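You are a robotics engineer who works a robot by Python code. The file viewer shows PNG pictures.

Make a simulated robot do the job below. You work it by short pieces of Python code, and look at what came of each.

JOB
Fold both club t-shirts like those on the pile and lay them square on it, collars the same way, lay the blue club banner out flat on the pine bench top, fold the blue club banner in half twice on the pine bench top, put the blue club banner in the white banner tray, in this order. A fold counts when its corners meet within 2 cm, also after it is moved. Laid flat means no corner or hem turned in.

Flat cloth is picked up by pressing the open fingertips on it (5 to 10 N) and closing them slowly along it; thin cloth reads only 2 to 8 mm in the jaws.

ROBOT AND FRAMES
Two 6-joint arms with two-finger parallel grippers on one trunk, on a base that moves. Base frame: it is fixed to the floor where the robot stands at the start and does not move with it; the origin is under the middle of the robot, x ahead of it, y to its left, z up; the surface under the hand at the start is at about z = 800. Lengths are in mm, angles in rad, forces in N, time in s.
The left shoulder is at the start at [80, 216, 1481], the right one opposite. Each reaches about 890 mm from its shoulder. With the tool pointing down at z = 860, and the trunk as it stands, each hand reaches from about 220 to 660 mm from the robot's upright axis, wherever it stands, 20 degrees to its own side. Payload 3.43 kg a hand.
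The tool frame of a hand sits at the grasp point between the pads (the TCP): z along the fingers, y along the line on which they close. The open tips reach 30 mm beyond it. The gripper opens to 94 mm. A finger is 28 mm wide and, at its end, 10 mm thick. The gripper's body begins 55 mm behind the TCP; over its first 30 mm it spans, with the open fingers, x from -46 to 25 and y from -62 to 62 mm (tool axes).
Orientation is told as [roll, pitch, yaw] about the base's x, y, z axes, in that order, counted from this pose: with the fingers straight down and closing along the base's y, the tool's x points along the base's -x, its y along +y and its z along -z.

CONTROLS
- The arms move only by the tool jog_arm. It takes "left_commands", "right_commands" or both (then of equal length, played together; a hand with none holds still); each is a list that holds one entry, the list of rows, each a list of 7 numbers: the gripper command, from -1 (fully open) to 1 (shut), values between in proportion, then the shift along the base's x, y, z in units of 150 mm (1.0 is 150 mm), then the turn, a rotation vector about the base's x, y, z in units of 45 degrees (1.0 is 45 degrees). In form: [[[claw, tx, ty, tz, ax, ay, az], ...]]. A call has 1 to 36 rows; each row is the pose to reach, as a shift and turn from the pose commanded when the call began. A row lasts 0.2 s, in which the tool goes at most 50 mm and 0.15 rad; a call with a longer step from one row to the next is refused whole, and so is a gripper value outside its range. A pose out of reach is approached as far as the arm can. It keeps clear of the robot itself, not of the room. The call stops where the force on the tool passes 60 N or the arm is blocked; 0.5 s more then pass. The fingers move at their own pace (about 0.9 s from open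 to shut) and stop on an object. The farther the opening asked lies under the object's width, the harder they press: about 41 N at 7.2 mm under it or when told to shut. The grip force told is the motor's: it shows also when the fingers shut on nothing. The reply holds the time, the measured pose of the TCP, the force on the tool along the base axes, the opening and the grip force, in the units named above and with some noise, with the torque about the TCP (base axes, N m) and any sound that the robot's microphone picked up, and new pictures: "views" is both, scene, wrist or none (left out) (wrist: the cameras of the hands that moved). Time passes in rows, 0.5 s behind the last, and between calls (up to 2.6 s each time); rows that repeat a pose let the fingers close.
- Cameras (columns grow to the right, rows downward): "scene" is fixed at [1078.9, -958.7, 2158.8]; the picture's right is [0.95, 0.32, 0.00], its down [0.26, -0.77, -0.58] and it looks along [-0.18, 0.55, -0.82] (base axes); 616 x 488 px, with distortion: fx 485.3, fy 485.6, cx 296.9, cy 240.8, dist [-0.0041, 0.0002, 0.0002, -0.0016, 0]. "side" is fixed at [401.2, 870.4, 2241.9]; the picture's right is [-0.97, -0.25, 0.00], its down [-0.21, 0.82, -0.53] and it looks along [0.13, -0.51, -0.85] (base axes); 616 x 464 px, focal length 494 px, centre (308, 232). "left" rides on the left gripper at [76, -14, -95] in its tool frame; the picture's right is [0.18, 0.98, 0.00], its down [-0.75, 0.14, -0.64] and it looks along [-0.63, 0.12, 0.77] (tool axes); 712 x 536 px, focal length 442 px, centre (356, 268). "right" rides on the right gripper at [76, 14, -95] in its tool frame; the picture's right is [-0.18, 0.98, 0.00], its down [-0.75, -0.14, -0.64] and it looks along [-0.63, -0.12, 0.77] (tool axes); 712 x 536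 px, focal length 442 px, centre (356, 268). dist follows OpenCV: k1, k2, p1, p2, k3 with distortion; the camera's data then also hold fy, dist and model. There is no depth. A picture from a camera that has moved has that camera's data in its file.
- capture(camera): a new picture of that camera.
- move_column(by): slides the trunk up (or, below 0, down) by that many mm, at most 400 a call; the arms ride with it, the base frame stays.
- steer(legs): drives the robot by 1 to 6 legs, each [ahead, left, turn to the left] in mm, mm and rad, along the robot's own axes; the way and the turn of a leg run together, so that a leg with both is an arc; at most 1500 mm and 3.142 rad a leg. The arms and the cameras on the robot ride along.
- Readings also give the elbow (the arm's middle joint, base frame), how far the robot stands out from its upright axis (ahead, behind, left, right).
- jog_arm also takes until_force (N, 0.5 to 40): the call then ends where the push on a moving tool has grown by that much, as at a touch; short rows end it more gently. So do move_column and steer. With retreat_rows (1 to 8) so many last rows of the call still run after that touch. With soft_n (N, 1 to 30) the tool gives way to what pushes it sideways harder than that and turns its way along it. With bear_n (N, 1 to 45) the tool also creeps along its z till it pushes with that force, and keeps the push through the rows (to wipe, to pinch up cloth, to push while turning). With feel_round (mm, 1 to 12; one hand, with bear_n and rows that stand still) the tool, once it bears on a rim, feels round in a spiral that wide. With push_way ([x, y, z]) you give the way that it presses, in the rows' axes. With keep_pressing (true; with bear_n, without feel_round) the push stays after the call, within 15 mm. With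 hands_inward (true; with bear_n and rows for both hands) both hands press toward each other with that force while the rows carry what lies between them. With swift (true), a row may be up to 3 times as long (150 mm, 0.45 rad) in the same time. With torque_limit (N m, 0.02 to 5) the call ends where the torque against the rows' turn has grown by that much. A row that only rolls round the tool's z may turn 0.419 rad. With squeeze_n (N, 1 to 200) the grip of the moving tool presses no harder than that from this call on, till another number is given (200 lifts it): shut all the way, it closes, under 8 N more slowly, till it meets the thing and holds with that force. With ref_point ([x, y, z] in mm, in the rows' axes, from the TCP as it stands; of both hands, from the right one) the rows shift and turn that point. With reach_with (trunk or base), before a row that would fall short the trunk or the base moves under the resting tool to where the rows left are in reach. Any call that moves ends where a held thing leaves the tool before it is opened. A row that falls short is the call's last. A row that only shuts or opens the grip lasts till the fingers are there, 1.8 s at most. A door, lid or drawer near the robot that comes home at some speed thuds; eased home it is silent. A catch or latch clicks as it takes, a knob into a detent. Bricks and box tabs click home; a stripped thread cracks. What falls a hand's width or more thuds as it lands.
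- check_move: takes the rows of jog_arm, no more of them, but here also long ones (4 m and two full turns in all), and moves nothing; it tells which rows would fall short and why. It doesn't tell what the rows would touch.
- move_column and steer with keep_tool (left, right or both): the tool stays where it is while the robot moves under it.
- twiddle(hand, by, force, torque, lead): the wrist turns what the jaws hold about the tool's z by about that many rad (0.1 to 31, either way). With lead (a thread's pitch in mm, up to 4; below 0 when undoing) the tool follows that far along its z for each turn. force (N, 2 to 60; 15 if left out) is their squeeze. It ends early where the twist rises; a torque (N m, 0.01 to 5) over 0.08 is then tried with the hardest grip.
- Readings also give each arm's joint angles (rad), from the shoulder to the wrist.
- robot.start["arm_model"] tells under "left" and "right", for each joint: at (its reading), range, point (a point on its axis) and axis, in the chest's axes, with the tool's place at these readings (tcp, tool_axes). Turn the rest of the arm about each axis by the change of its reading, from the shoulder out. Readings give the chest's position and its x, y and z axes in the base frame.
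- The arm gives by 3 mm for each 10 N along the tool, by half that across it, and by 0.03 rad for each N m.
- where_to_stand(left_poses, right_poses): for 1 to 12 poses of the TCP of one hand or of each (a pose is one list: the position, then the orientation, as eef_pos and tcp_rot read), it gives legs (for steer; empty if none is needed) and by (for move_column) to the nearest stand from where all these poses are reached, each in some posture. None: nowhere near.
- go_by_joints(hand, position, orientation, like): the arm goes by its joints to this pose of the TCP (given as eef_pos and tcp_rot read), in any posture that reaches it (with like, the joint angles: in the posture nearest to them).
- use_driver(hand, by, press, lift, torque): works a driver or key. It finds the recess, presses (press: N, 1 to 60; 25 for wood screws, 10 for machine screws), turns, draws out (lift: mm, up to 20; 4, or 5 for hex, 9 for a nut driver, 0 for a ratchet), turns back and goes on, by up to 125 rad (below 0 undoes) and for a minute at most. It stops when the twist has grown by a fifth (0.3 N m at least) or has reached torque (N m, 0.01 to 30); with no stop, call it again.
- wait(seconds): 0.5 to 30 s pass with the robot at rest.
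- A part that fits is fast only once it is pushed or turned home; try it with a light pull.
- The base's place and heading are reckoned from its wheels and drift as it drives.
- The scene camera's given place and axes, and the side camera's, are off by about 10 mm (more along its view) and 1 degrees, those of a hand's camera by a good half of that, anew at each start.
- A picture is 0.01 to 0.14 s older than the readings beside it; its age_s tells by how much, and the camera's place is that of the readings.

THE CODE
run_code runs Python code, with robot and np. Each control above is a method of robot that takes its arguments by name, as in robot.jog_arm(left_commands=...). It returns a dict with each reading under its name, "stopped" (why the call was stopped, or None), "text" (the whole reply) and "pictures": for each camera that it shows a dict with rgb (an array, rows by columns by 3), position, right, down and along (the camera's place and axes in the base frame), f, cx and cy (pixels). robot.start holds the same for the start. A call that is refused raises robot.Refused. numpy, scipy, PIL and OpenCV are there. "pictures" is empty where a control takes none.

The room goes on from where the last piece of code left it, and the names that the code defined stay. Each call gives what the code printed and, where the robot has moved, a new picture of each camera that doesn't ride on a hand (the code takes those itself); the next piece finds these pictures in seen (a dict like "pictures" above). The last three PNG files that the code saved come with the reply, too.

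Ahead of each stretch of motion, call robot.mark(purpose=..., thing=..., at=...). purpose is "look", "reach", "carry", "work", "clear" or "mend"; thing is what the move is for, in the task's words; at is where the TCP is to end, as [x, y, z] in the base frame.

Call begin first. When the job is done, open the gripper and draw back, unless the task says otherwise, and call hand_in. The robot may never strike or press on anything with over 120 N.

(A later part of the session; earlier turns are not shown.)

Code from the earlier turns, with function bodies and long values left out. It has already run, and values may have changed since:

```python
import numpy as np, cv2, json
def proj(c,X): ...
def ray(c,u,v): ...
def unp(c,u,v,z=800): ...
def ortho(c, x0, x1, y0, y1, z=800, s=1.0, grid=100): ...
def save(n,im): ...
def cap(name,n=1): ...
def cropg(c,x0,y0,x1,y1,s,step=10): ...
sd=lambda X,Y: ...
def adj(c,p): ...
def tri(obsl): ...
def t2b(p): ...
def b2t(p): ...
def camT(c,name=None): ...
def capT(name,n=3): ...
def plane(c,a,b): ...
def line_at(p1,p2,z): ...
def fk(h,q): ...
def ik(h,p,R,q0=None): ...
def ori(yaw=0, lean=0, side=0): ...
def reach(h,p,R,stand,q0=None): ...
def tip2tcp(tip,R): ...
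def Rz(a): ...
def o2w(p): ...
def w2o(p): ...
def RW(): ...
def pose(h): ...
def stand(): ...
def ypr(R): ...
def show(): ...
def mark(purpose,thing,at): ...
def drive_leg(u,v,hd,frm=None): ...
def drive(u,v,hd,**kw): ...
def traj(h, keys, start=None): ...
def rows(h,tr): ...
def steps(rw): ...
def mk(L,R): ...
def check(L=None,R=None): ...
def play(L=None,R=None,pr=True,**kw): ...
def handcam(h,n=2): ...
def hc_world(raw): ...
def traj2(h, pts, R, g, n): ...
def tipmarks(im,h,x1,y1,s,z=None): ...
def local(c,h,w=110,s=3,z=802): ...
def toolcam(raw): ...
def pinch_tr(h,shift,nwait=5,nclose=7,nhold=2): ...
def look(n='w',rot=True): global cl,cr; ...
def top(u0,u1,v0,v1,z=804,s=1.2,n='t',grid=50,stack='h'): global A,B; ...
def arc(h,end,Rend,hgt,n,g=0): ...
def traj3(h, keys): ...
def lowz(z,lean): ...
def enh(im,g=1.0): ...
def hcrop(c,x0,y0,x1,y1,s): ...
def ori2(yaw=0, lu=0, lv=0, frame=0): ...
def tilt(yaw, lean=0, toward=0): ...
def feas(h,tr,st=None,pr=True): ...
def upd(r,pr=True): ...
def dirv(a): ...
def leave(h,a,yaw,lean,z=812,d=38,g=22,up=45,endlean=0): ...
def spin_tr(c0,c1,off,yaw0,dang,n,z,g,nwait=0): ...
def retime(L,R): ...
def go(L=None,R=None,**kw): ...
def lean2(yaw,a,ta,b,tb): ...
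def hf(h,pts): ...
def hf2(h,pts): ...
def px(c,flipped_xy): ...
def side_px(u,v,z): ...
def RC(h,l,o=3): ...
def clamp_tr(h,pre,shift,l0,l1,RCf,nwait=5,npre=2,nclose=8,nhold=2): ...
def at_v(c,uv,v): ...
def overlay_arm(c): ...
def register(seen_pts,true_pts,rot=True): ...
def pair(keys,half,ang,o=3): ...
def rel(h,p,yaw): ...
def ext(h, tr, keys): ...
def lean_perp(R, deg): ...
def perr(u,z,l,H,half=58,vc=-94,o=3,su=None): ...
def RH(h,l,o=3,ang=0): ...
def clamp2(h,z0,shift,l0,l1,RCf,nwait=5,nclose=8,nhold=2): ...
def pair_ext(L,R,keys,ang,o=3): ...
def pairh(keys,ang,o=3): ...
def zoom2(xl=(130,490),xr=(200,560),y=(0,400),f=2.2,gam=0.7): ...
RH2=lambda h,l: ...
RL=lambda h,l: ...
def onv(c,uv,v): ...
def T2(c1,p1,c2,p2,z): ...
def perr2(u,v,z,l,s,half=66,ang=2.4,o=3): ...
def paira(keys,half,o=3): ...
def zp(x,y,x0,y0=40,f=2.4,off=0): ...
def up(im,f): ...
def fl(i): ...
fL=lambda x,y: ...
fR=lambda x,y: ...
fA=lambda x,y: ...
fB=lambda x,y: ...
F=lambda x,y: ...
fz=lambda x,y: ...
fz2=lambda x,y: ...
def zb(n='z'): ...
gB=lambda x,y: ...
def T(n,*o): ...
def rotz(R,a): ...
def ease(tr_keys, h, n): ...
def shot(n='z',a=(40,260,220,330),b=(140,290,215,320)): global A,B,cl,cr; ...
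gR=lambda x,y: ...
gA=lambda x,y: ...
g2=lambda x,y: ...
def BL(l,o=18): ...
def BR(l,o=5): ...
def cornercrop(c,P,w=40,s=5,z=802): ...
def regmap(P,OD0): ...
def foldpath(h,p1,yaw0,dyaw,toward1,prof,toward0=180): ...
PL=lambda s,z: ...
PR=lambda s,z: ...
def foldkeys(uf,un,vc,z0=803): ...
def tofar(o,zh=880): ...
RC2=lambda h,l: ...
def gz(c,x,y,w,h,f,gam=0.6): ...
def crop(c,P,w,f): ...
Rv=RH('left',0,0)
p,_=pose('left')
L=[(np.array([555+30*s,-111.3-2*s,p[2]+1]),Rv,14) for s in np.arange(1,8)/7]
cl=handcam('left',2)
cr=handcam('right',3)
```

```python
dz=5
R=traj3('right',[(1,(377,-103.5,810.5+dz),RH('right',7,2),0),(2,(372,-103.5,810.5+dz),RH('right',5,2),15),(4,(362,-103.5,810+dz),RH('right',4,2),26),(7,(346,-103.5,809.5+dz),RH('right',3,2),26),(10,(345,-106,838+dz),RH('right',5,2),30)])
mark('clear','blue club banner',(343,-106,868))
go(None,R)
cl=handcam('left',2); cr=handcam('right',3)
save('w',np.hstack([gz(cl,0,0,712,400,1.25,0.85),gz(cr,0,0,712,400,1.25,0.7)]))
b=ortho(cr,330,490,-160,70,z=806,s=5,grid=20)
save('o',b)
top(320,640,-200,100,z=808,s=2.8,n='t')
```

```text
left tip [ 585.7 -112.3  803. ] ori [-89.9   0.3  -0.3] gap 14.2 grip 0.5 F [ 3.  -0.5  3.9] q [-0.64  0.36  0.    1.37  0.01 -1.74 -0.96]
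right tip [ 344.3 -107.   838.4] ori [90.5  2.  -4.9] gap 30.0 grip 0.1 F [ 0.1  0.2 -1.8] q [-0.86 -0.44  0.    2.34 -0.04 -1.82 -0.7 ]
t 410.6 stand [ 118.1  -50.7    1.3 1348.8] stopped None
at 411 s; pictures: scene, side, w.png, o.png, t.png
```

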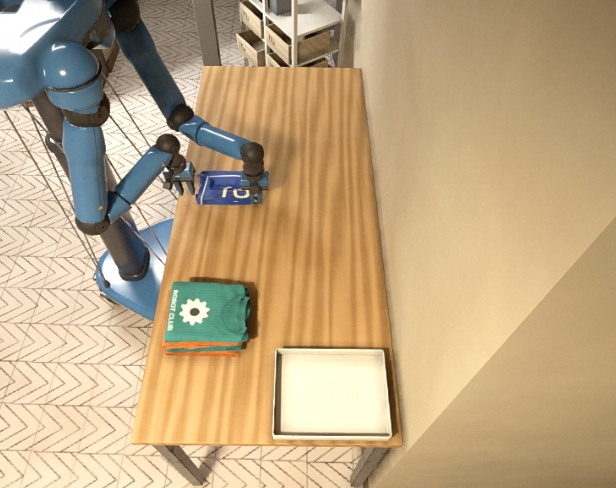

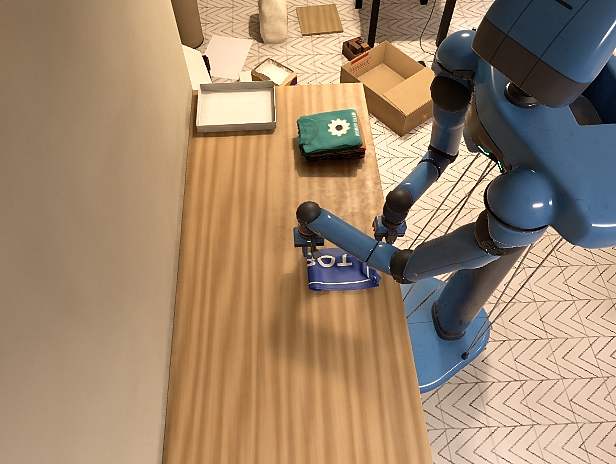

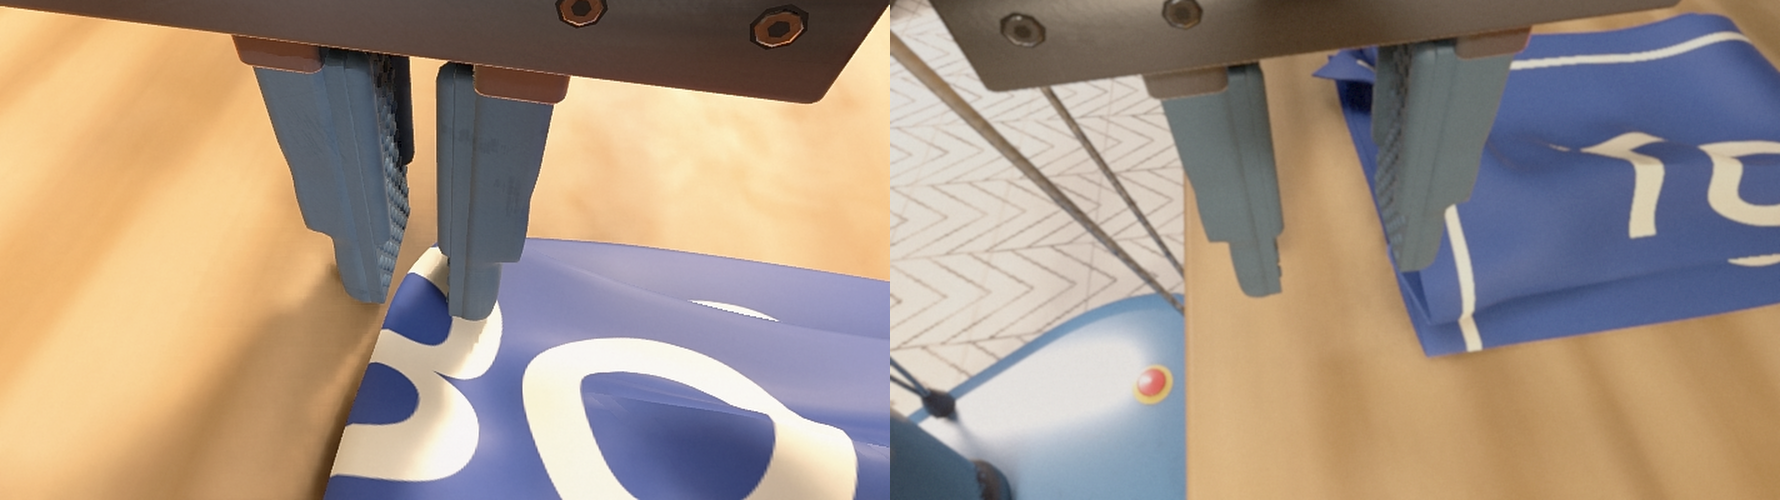

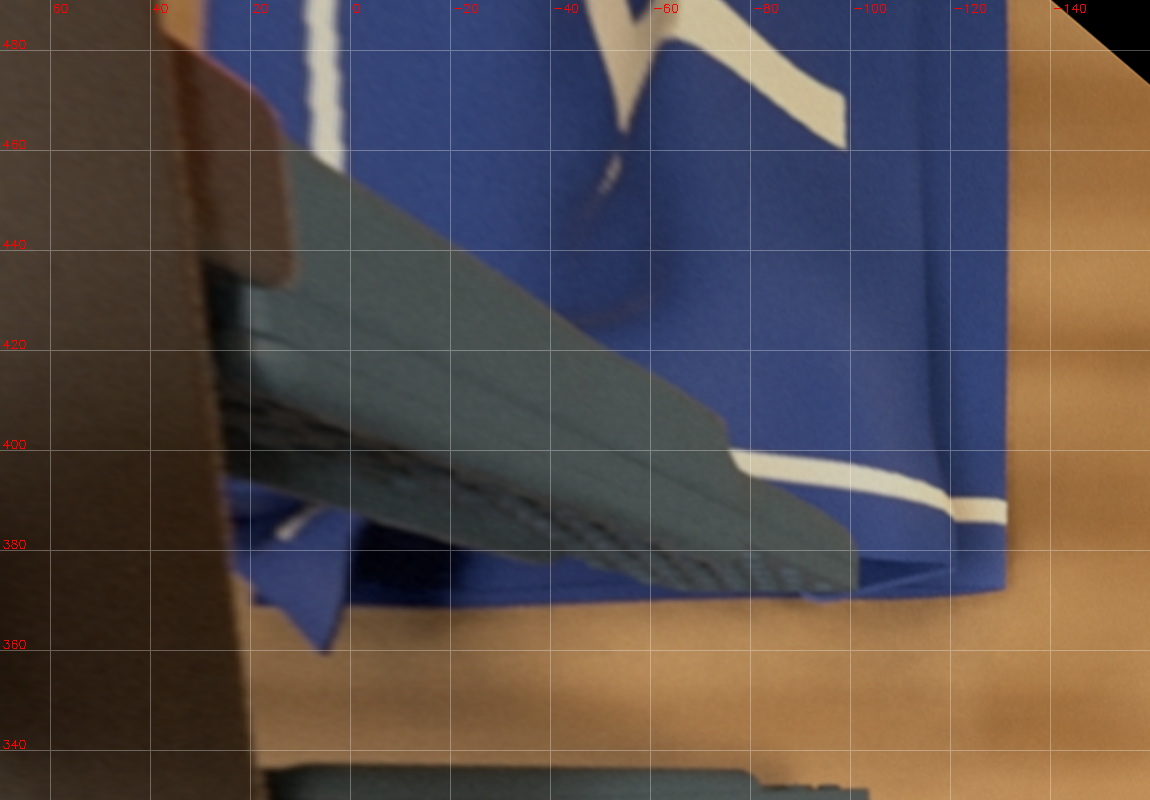

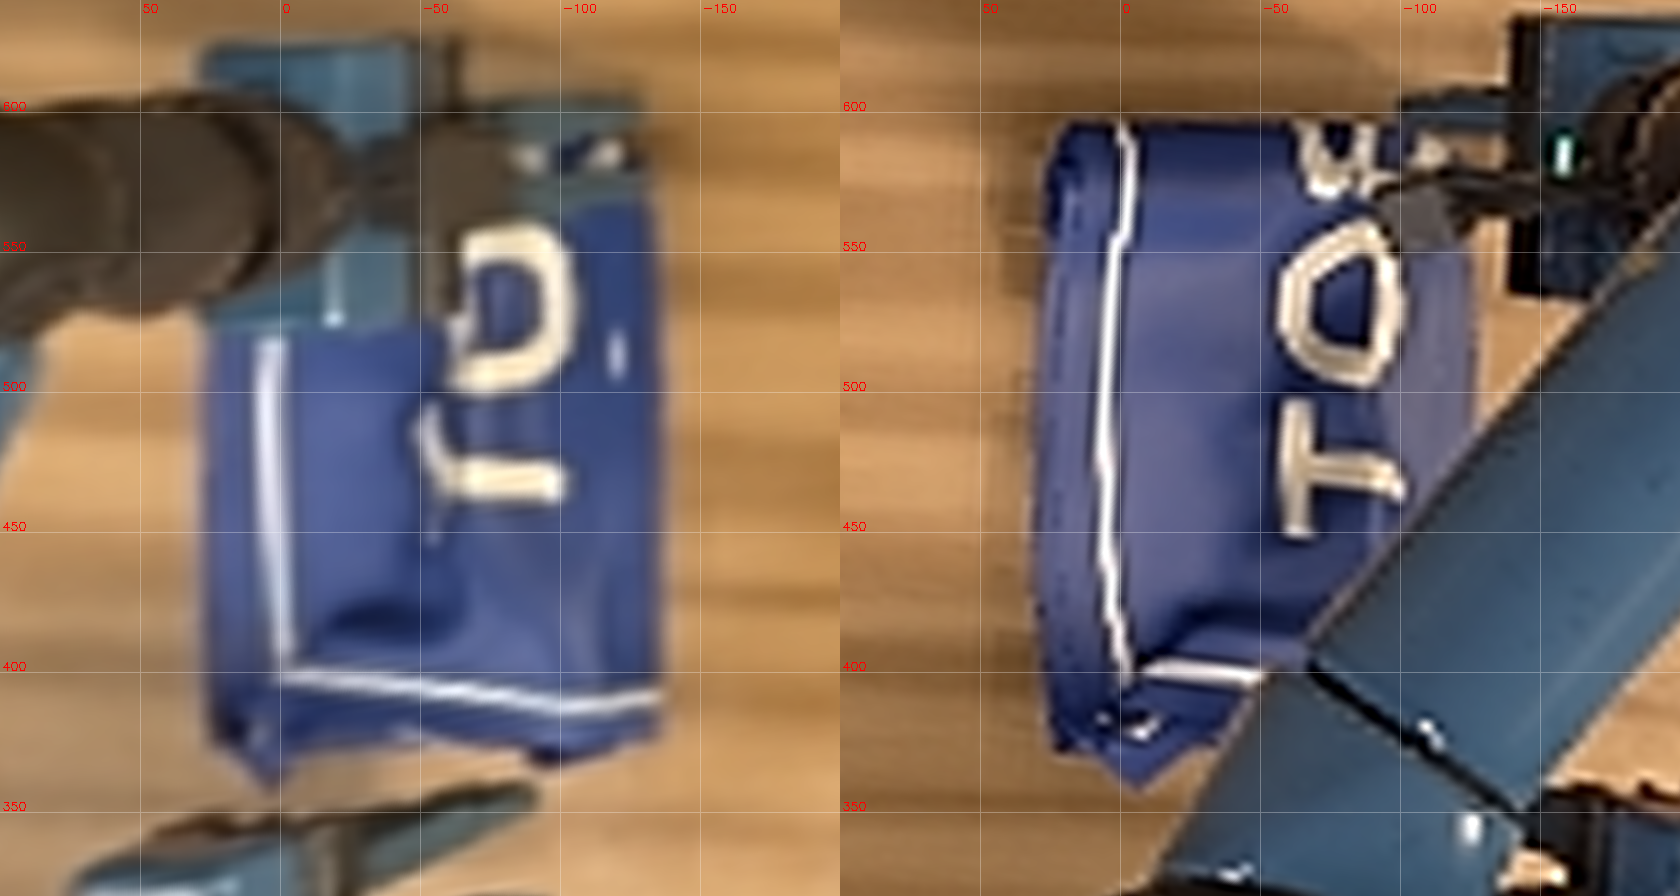

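```python
p,_=pose('left')
L=traj3('left',[(2,p+[1,0,24],RH('left',0,0),14),(4,(570,-85,862),RH('left',2,0),14),(8,(490,5,868),RH('left',8,1),14),(11,(440,15,862),RH('left',9,2),14)])
mark('mend','blue club banner',(436,15,892))
go(L,None)
cl=handcam('left',3); cr=handcam('right',4)
save('w',np.hstack([gz(cl,0,0,712,400,1.25,0.85),gz(cr,0,0,712,400,1.25,0.7)]))
def pz(c,P,w,f,gam=0.7):
    x,y=proj(c,np.array(P,float)).astype(int); im=np.pad(c['rgb'],((w,w),(w,w),(0,0)))[y:y+2*w,x:x+2*w][::-1,::-1]
    return up((255*(im/255.)**gam).astype(np.uint8),f)
save('z',np.hstack([pz(cl,(385,0,812),100,4.4),pz(cr,(385,0,812),55,8,0.55)]))
top(320,640,-200,100,z=808,s=2.8,n='t')
```

```text
left tip [440.   14.8 861.1] ori [-90.4   1.9   9.3] gap 14.2 grip 0.1 F [ 2.9 -0.5 -0.1] q [-0.62 -0.23  0.    2.26 -0.07 -1.87 -1.  ]
right tip [ 344.4 -106.8  838.2] ori [90.5  2.  -4.9] gap 30.0 grip 0.1 F [ 0.1  0.2 -1.7] q [-0.86 -0.44  0.    2.34 -0.04 -1.82 -0.7 ]
t 413.3 stand [ 118.1  -50.7    1.3 1348.8] stopped None
at 413 s; pictures: scene, side, w.png, z.png, t.png
```

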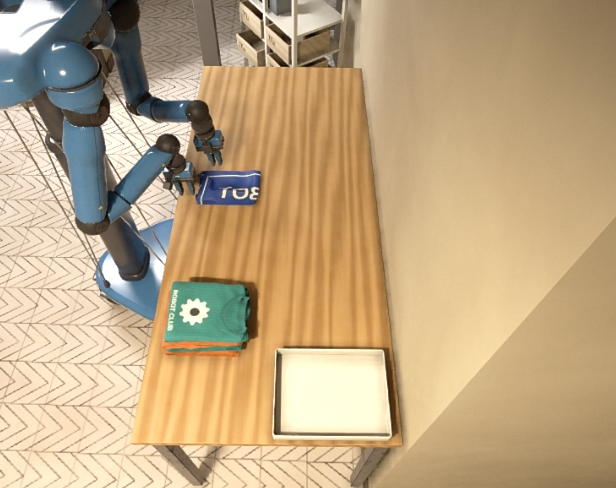

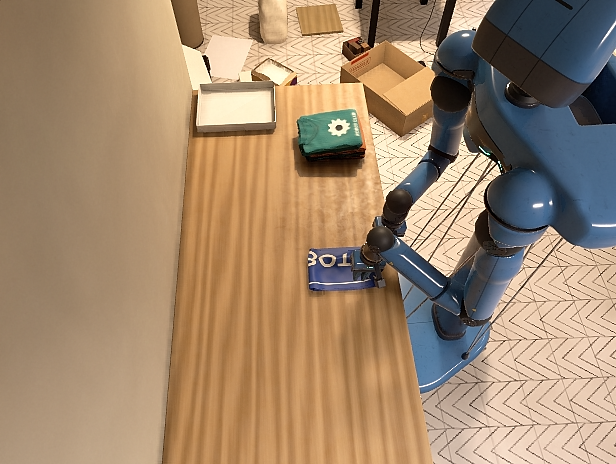

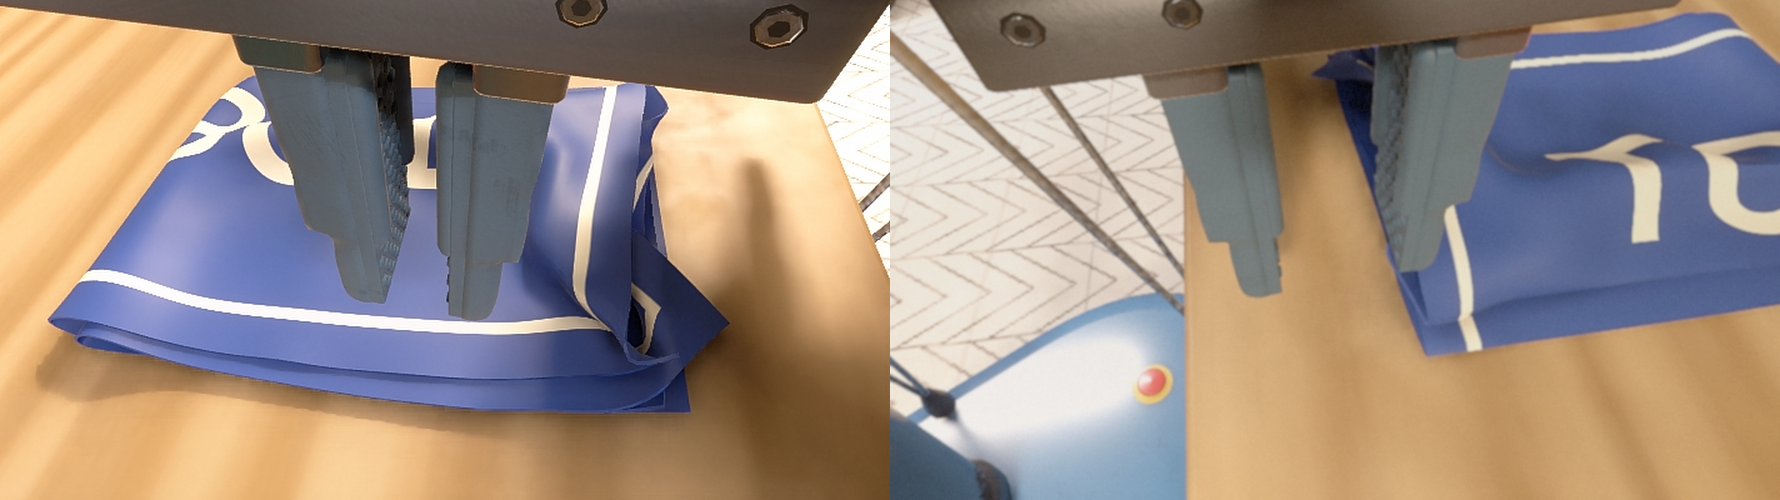

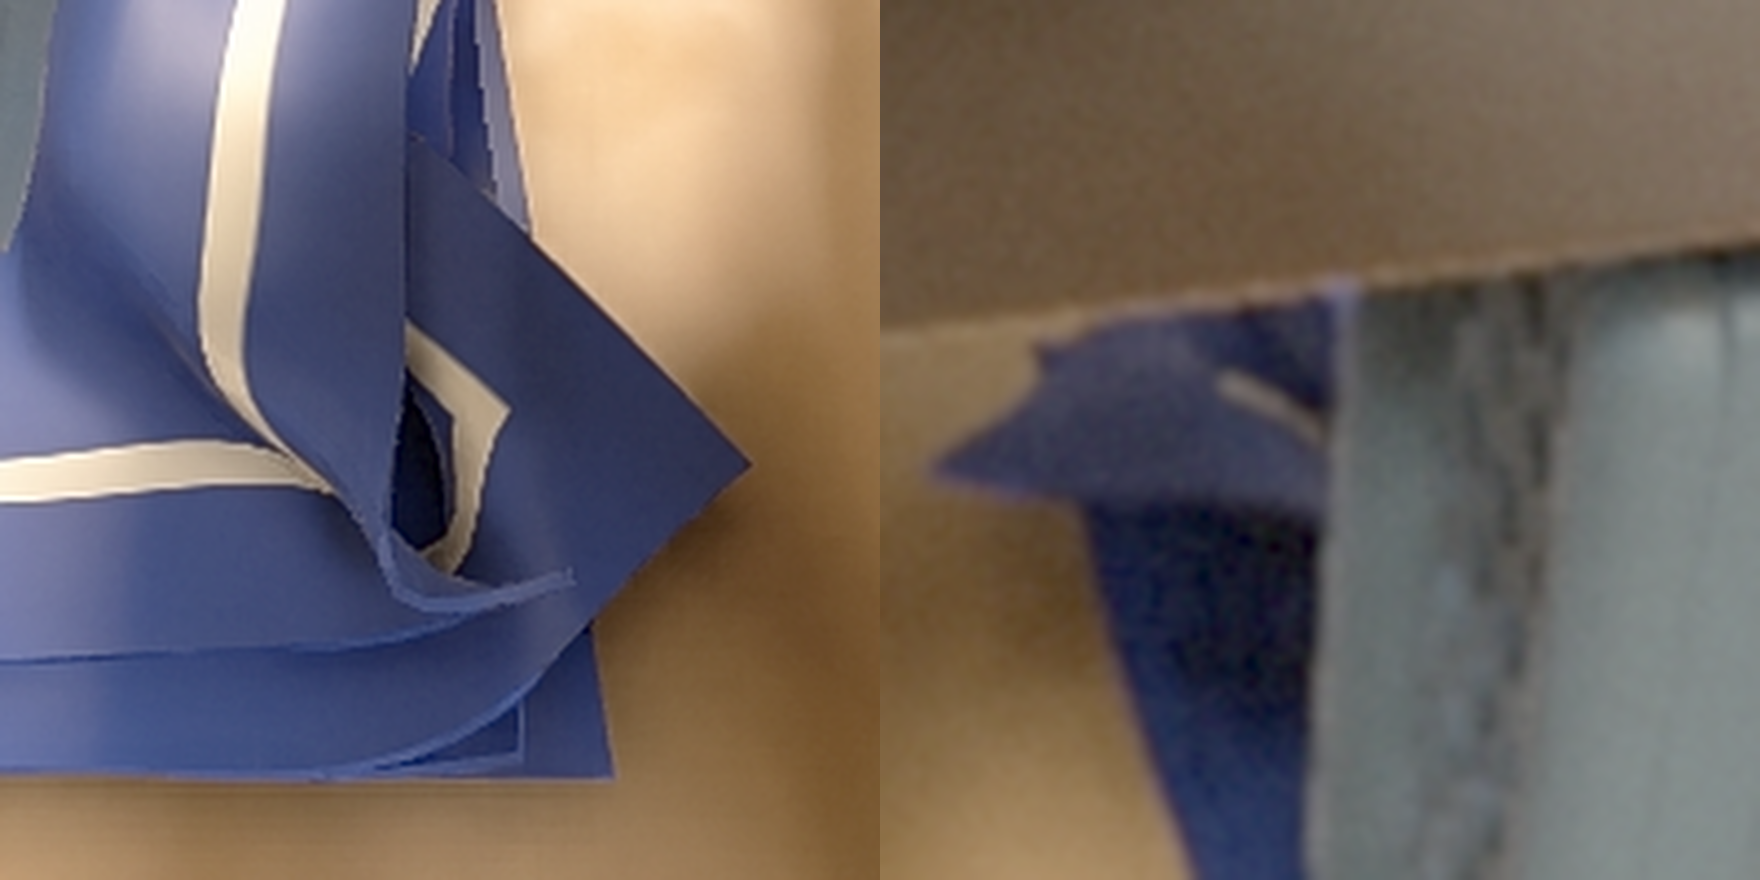

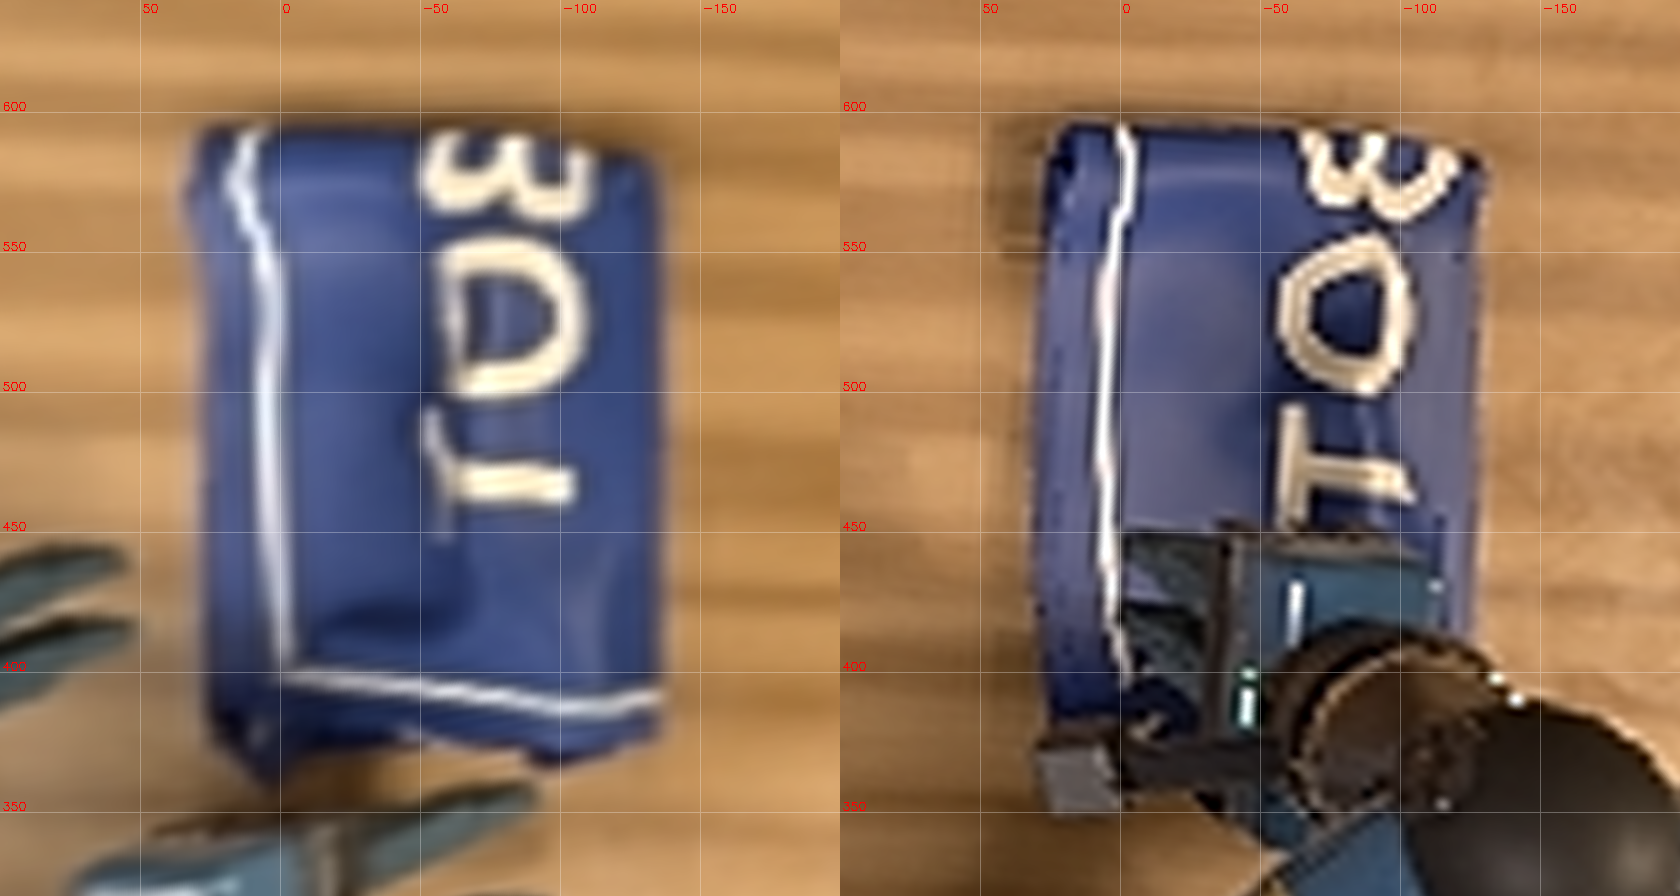

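```python
def pzinv(c,P,w,f,xy):
    x,y=proj(c,np.array(P,float)).astype(int)
    return (x+w-1-((xy[0]+0.5)/f-0.5), y+w-1-((xy[1]+0.5)/f-0.5))
P0=(385,0,812)
t3,e=tri([(cl,pzinv(cl,P0,100,4.4,(750,465))),(cr,pzinv(cr,P0,55,8,(52,468)))]); print('L3 tip',t3.round(1),e)
w3,e=tri([(cl,pzinv(cl,P0,100,4.4,(497,410))),(cr,pzinv(cr,P0,55,8,(345,378)))]); print('L3 white',w3.round(1),e)
print('L1',unp(cl,*pzinv(cl,P0,100,4.4,(613,777)),z=801.5).round(1),'L2',unp(cl,*pzinv(cl,P0,100,4.4,(521,761)),z=804).round(1))
for z in (812,818,824): print('L4 tip',z,unp(cl,*pzinv(cl,P0,100,4.4,(572,575)),z=z).round(1),'fin',unp(cl,*pzinv(cl,P0,100,4.4,(400,590)),z=z).round(1),'w',unp(cl,*pzinv(cl,P0,100,4.4,(300,470)),z=z).round(1))
print(cl['position'],cr['position'])
save('o',ortho(cl,340,620,-140,60,z=808,s=4.5,grid=20))
```

```text
L3 tip [358.7  -0.5 810.6] [1.4, 0.9]
L3 white [379.5  -0.2 816.7] [2.8, 1.8]
L1 [371.5  23.9 801.5] L2 [379.   24.5 804. ]
L4 tip 812 [374.9  11.7 812. ] fin [388.7  14.5 812. ] w [396.6   4.4 812. ]
L4 tip 818 [376.   14.6 818. ] fin [389.3  17.3 818. ] w [397.    7.5 818. ]
L4 tip 824 [377.1  17.5 824. ] fin [389.9  20.1 824. ] w [397.3  10.7 824. ]
[405.74487012  90.71647728 976.14630625] [ 320.59957698 -192.87740827  962.31580465]
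at 413 s; pictures: o.png
```

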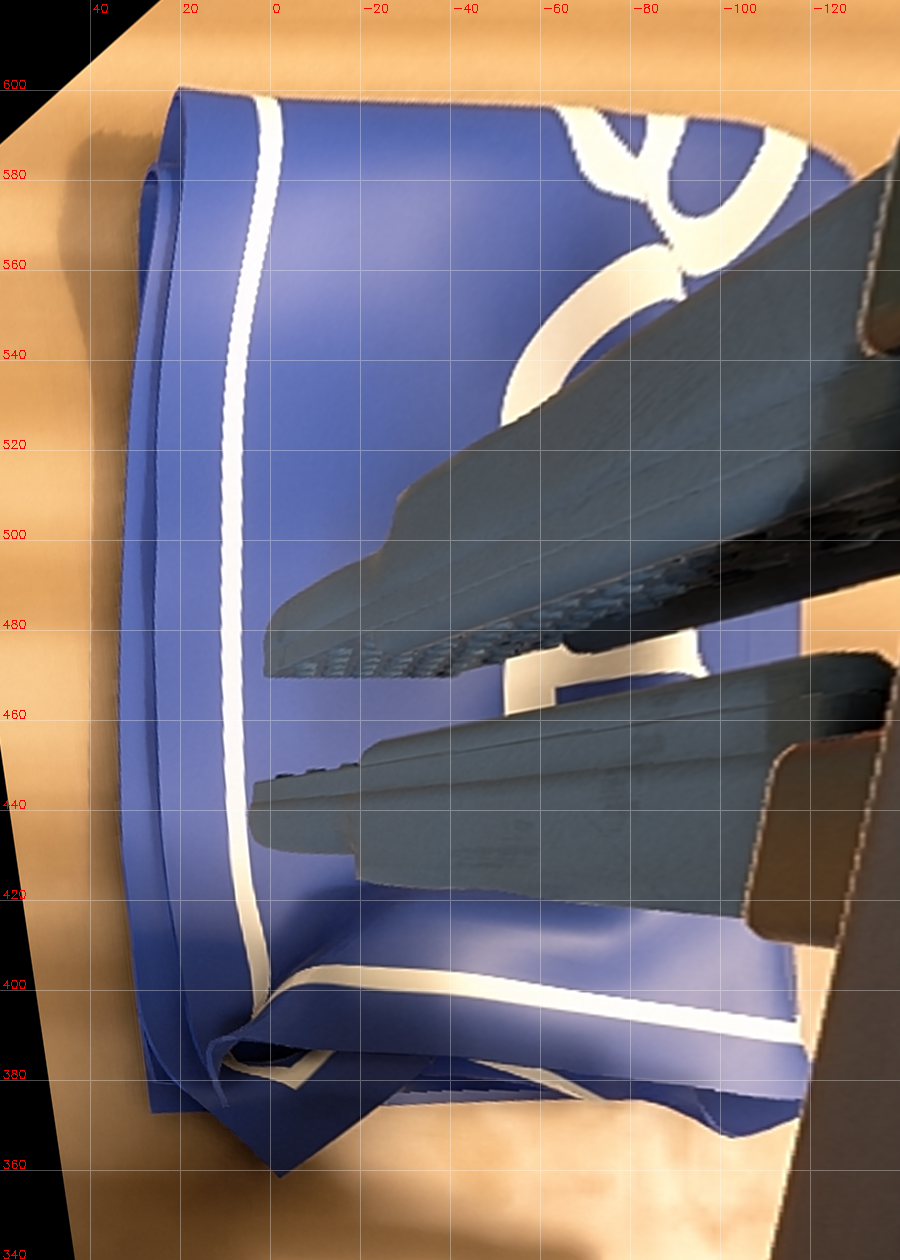

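```python
R=ease(((346,-100,850),RH('right',7,2),80),'right',5)
mark('mend','blue club banner',(343,-100,880))
go(None,R)
cr=handcam('right',6)
save('w',gz(cr,0,0,712,400,2,0.7))
save('z',pz(cr,(382,-50,810),130,4.6,0.5))
```

```text
left tip [440.2  14.9 861.1] ori [-90.4   1.9   9.2] gap 14.2 grip 0.1 F [ 2.8 -0.6 -0.3] q [-0.62 -0.23  0.    2.26 -0.06 -1.87 -1.  ]
right tip [346.  -99.3 850.2] ori [90.5  2.  -6.7] gap 79.9 grip 0.2 F [ 0.3  0.4 -0.5] q [-0.91 -0.42  0.    2.36 -0.08 -1.84 -0.66]
t 414.6 stand [ 118.1  -50.7    1.3 1348.8] stopped None
at 415 s; pictures: scene, side, w.png, z.png
```

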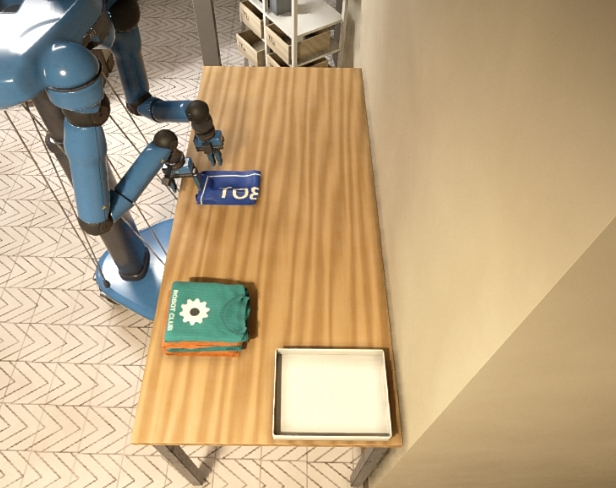

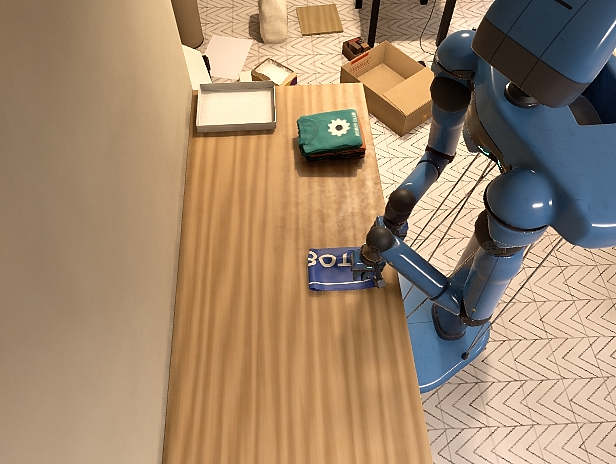

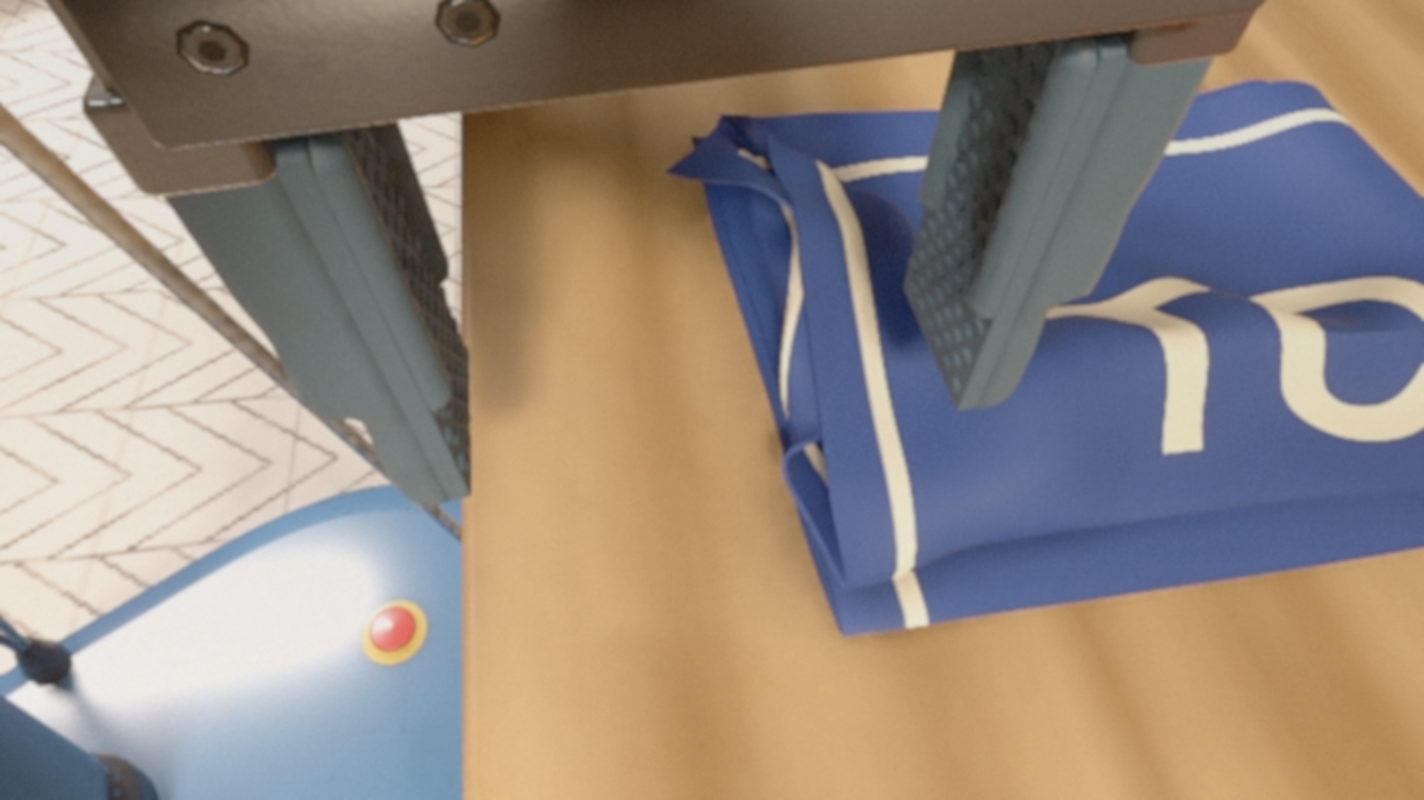

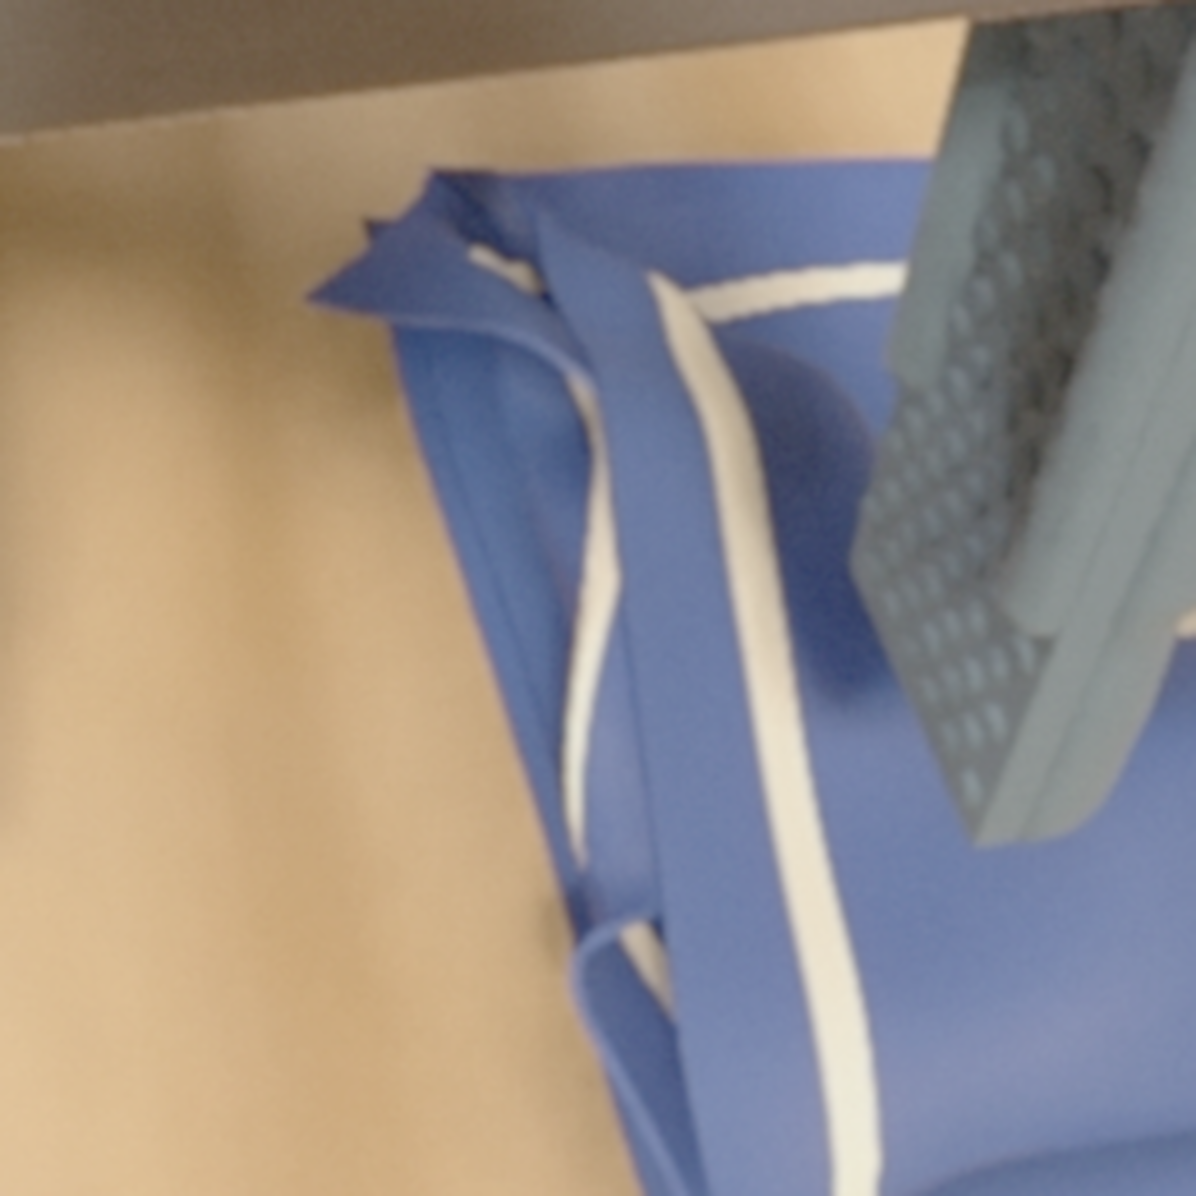

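```python
L=traj3('left',[(4,(385,6,850),RH('left',7,1),14),(7,(357,-1,832),RH('left',2,0),14),(10,(355,-2,818),RH('left',-1,0),14)])
R=traj3('right',[(4,(380,-112,842),RH('right',7,2),24),(7,(389,-114,825),RH('right',5,1),14),(10,(389,-114,809),RH('right',4,1),14)])
mark('mend','blue club banner',(355,-2,848))
go(L,R)
p,Rm=pose('right')
go(None,[(np.r_[p[:2],805.5],RH('right',4,1),14)]*4,bear_n=12,keep_pressing=True)
cl=handcam('left',3); cr=handcam('right',3)
save('w',np.hstack([gz(cl,0,0,560,400,1.6,0.8),gz(cr,152,0,560,400,1.6,0.7)]))
a=ortho(cl,330,450,-100,70,z=810,s=5,grid=20)
save('o',tipmarks(a.copy(),'left',450,70,5))
```

```text
left tip [354.5  -2.4 817.5] ori [-90.   -0.2  -0.9] gap 14.2 grip 0.1 F [0.9 1.1 1.1] q [-0.82 -0.32  0.    2.19  0.01 -1.89 -0.77]
right tip [ 389.2 -114.5  808.7] ori [89.9  1.1 -4.2] gap 14.2 grip 0.2 F [-0.3 -0.6  0.3] q [-0.69 -0.36  0.    2.19 -0.03 -1.77 -0.87]
t 417.0 stand [ 118.1  -50.7    1.3 1348.8] stopped None
  | left_mean force: [1.11, 1.06, 1.31] | right_mean force: [-0.04, -1.62, 13.74] | right_still pressing with: 12
left tip [354.1  -2.6 817.7] ori [-90.   -0.2  -0.9] gap 14.2 grip 0.0 F [1.2 0.7 1.5] q [-0.82 -0.32  0.    2.19  0.01 -1.89 -0.77]
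right tip [ 389.3 -114.1  804.7] ori [90.   1.  -4.1] gap 14.2 grip 0.0 F [-0.6 -1.5 11.9] q [-0.69 -0.36  0.    2.18 -0.03 -1.76 -0.87]
t 418.1 stand [ 118.1  -50.7    1.3 1348.8] stopped None
at 418 s; pictures: scene, side, w.png, o.png
```

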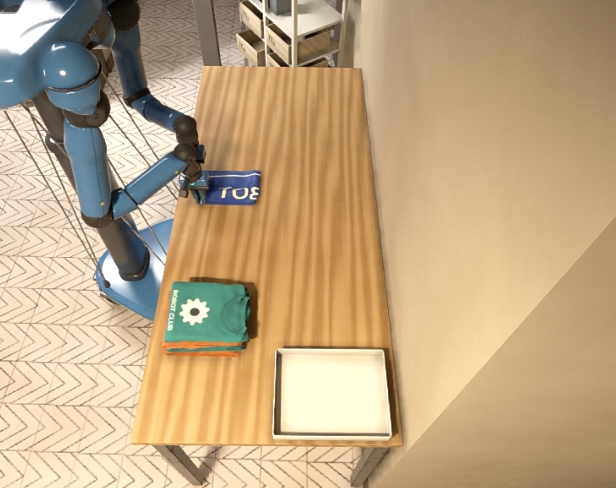

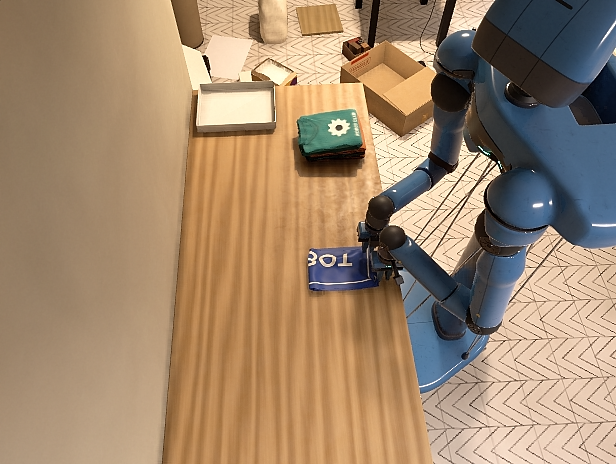

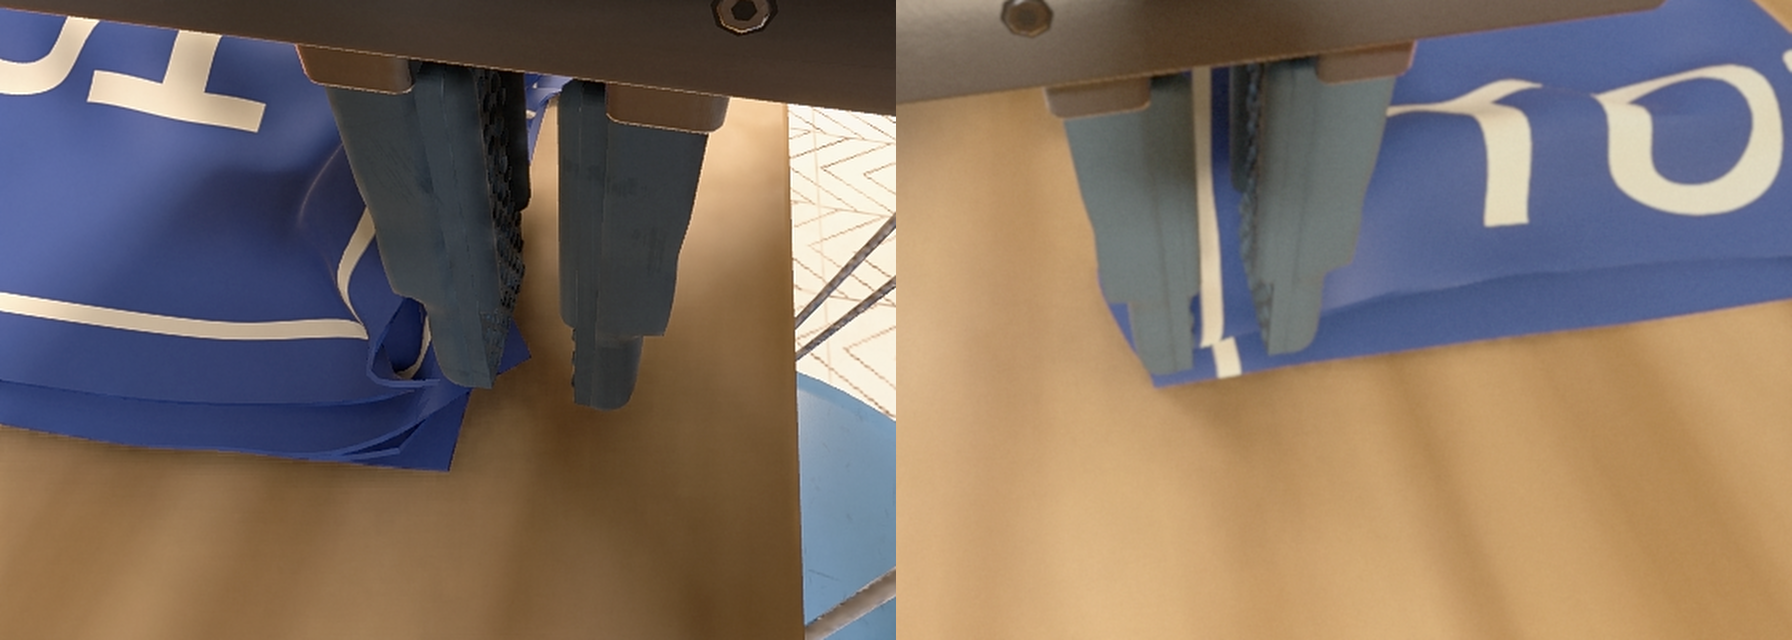

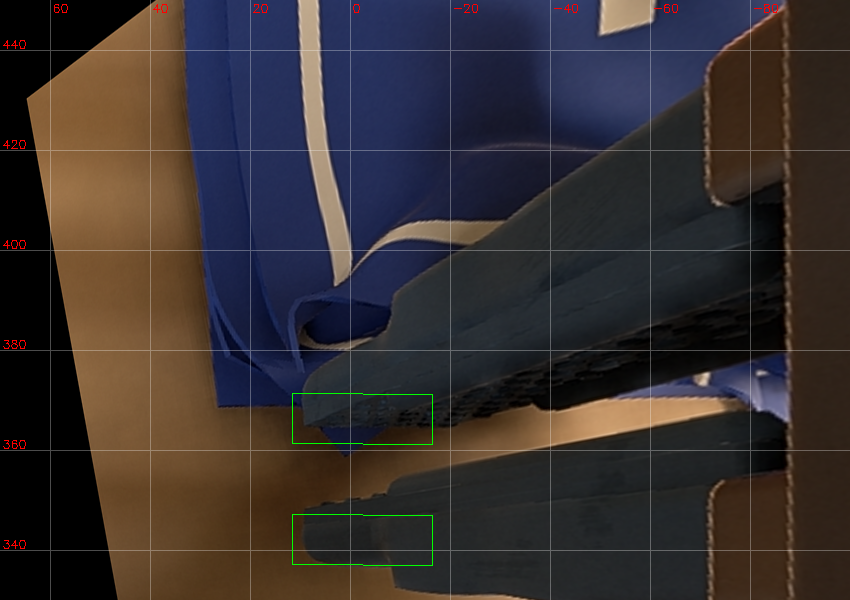

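```python
def Lfar(f,yaw,z,g=14,lean=-1):
    # f: centre of the far fingertip
    ang=yaw+90; c=np.r_[np.array(f,float)-(g/2+5)*dirv(ang)[:2],z]
    return (c,RH('left',lean,0,ang),g)
L=[Lfar((364.5,-2),-90,z) for z in (812,807,803.5,803.5,803.5,803.5)]
for s in np.arange(1,9)/8: L.append(Lfar((364.5+2*s,-2+33*s),-90-15*s,803.5))
mark('mend','blue club banner',(355,34,833))
go(L,None,bear_n=5)
cl=handcam('left',3); cr=handcam('right',3)
save('w',np.hstack([gz(cl,0,0,560,400,1.6,0.8),gz(cr,152,0,560,400,1.6,0.7)]))
a=ortho(cl,330,450,-100,70,z=806,s=5,grid=20)
save('o',tipmarks(a.copy(),'left',450,70,5))
top(320,640,-200,100,z=808,s=2.8,n='t')
```

```text
| right_still pressing with: 12
left tip [355.   33.9 802.3] ori [-105.1    0.5   -0.9] gap 13.9 grip 0.1 F [ 0.4 -2.3  4.3] q [-0.69 -0.39  0.    2.2   0.01 -1.81 -1.17]
right tip [ 389.3 -113.8  804.8] ori [90.   1.  -4.1] gap 13.9 grip 0.1 F [-0.2 -0.1 10.6] q [-0.69 -0.35  0.    2.18 -0.03 -1.76 -0.86]
t 421.3 stand [ 118.1  -50.7    1.3 1348.8] stopped None
at 421 s; pictures: scene, side, w.png, o.png, t.png
```

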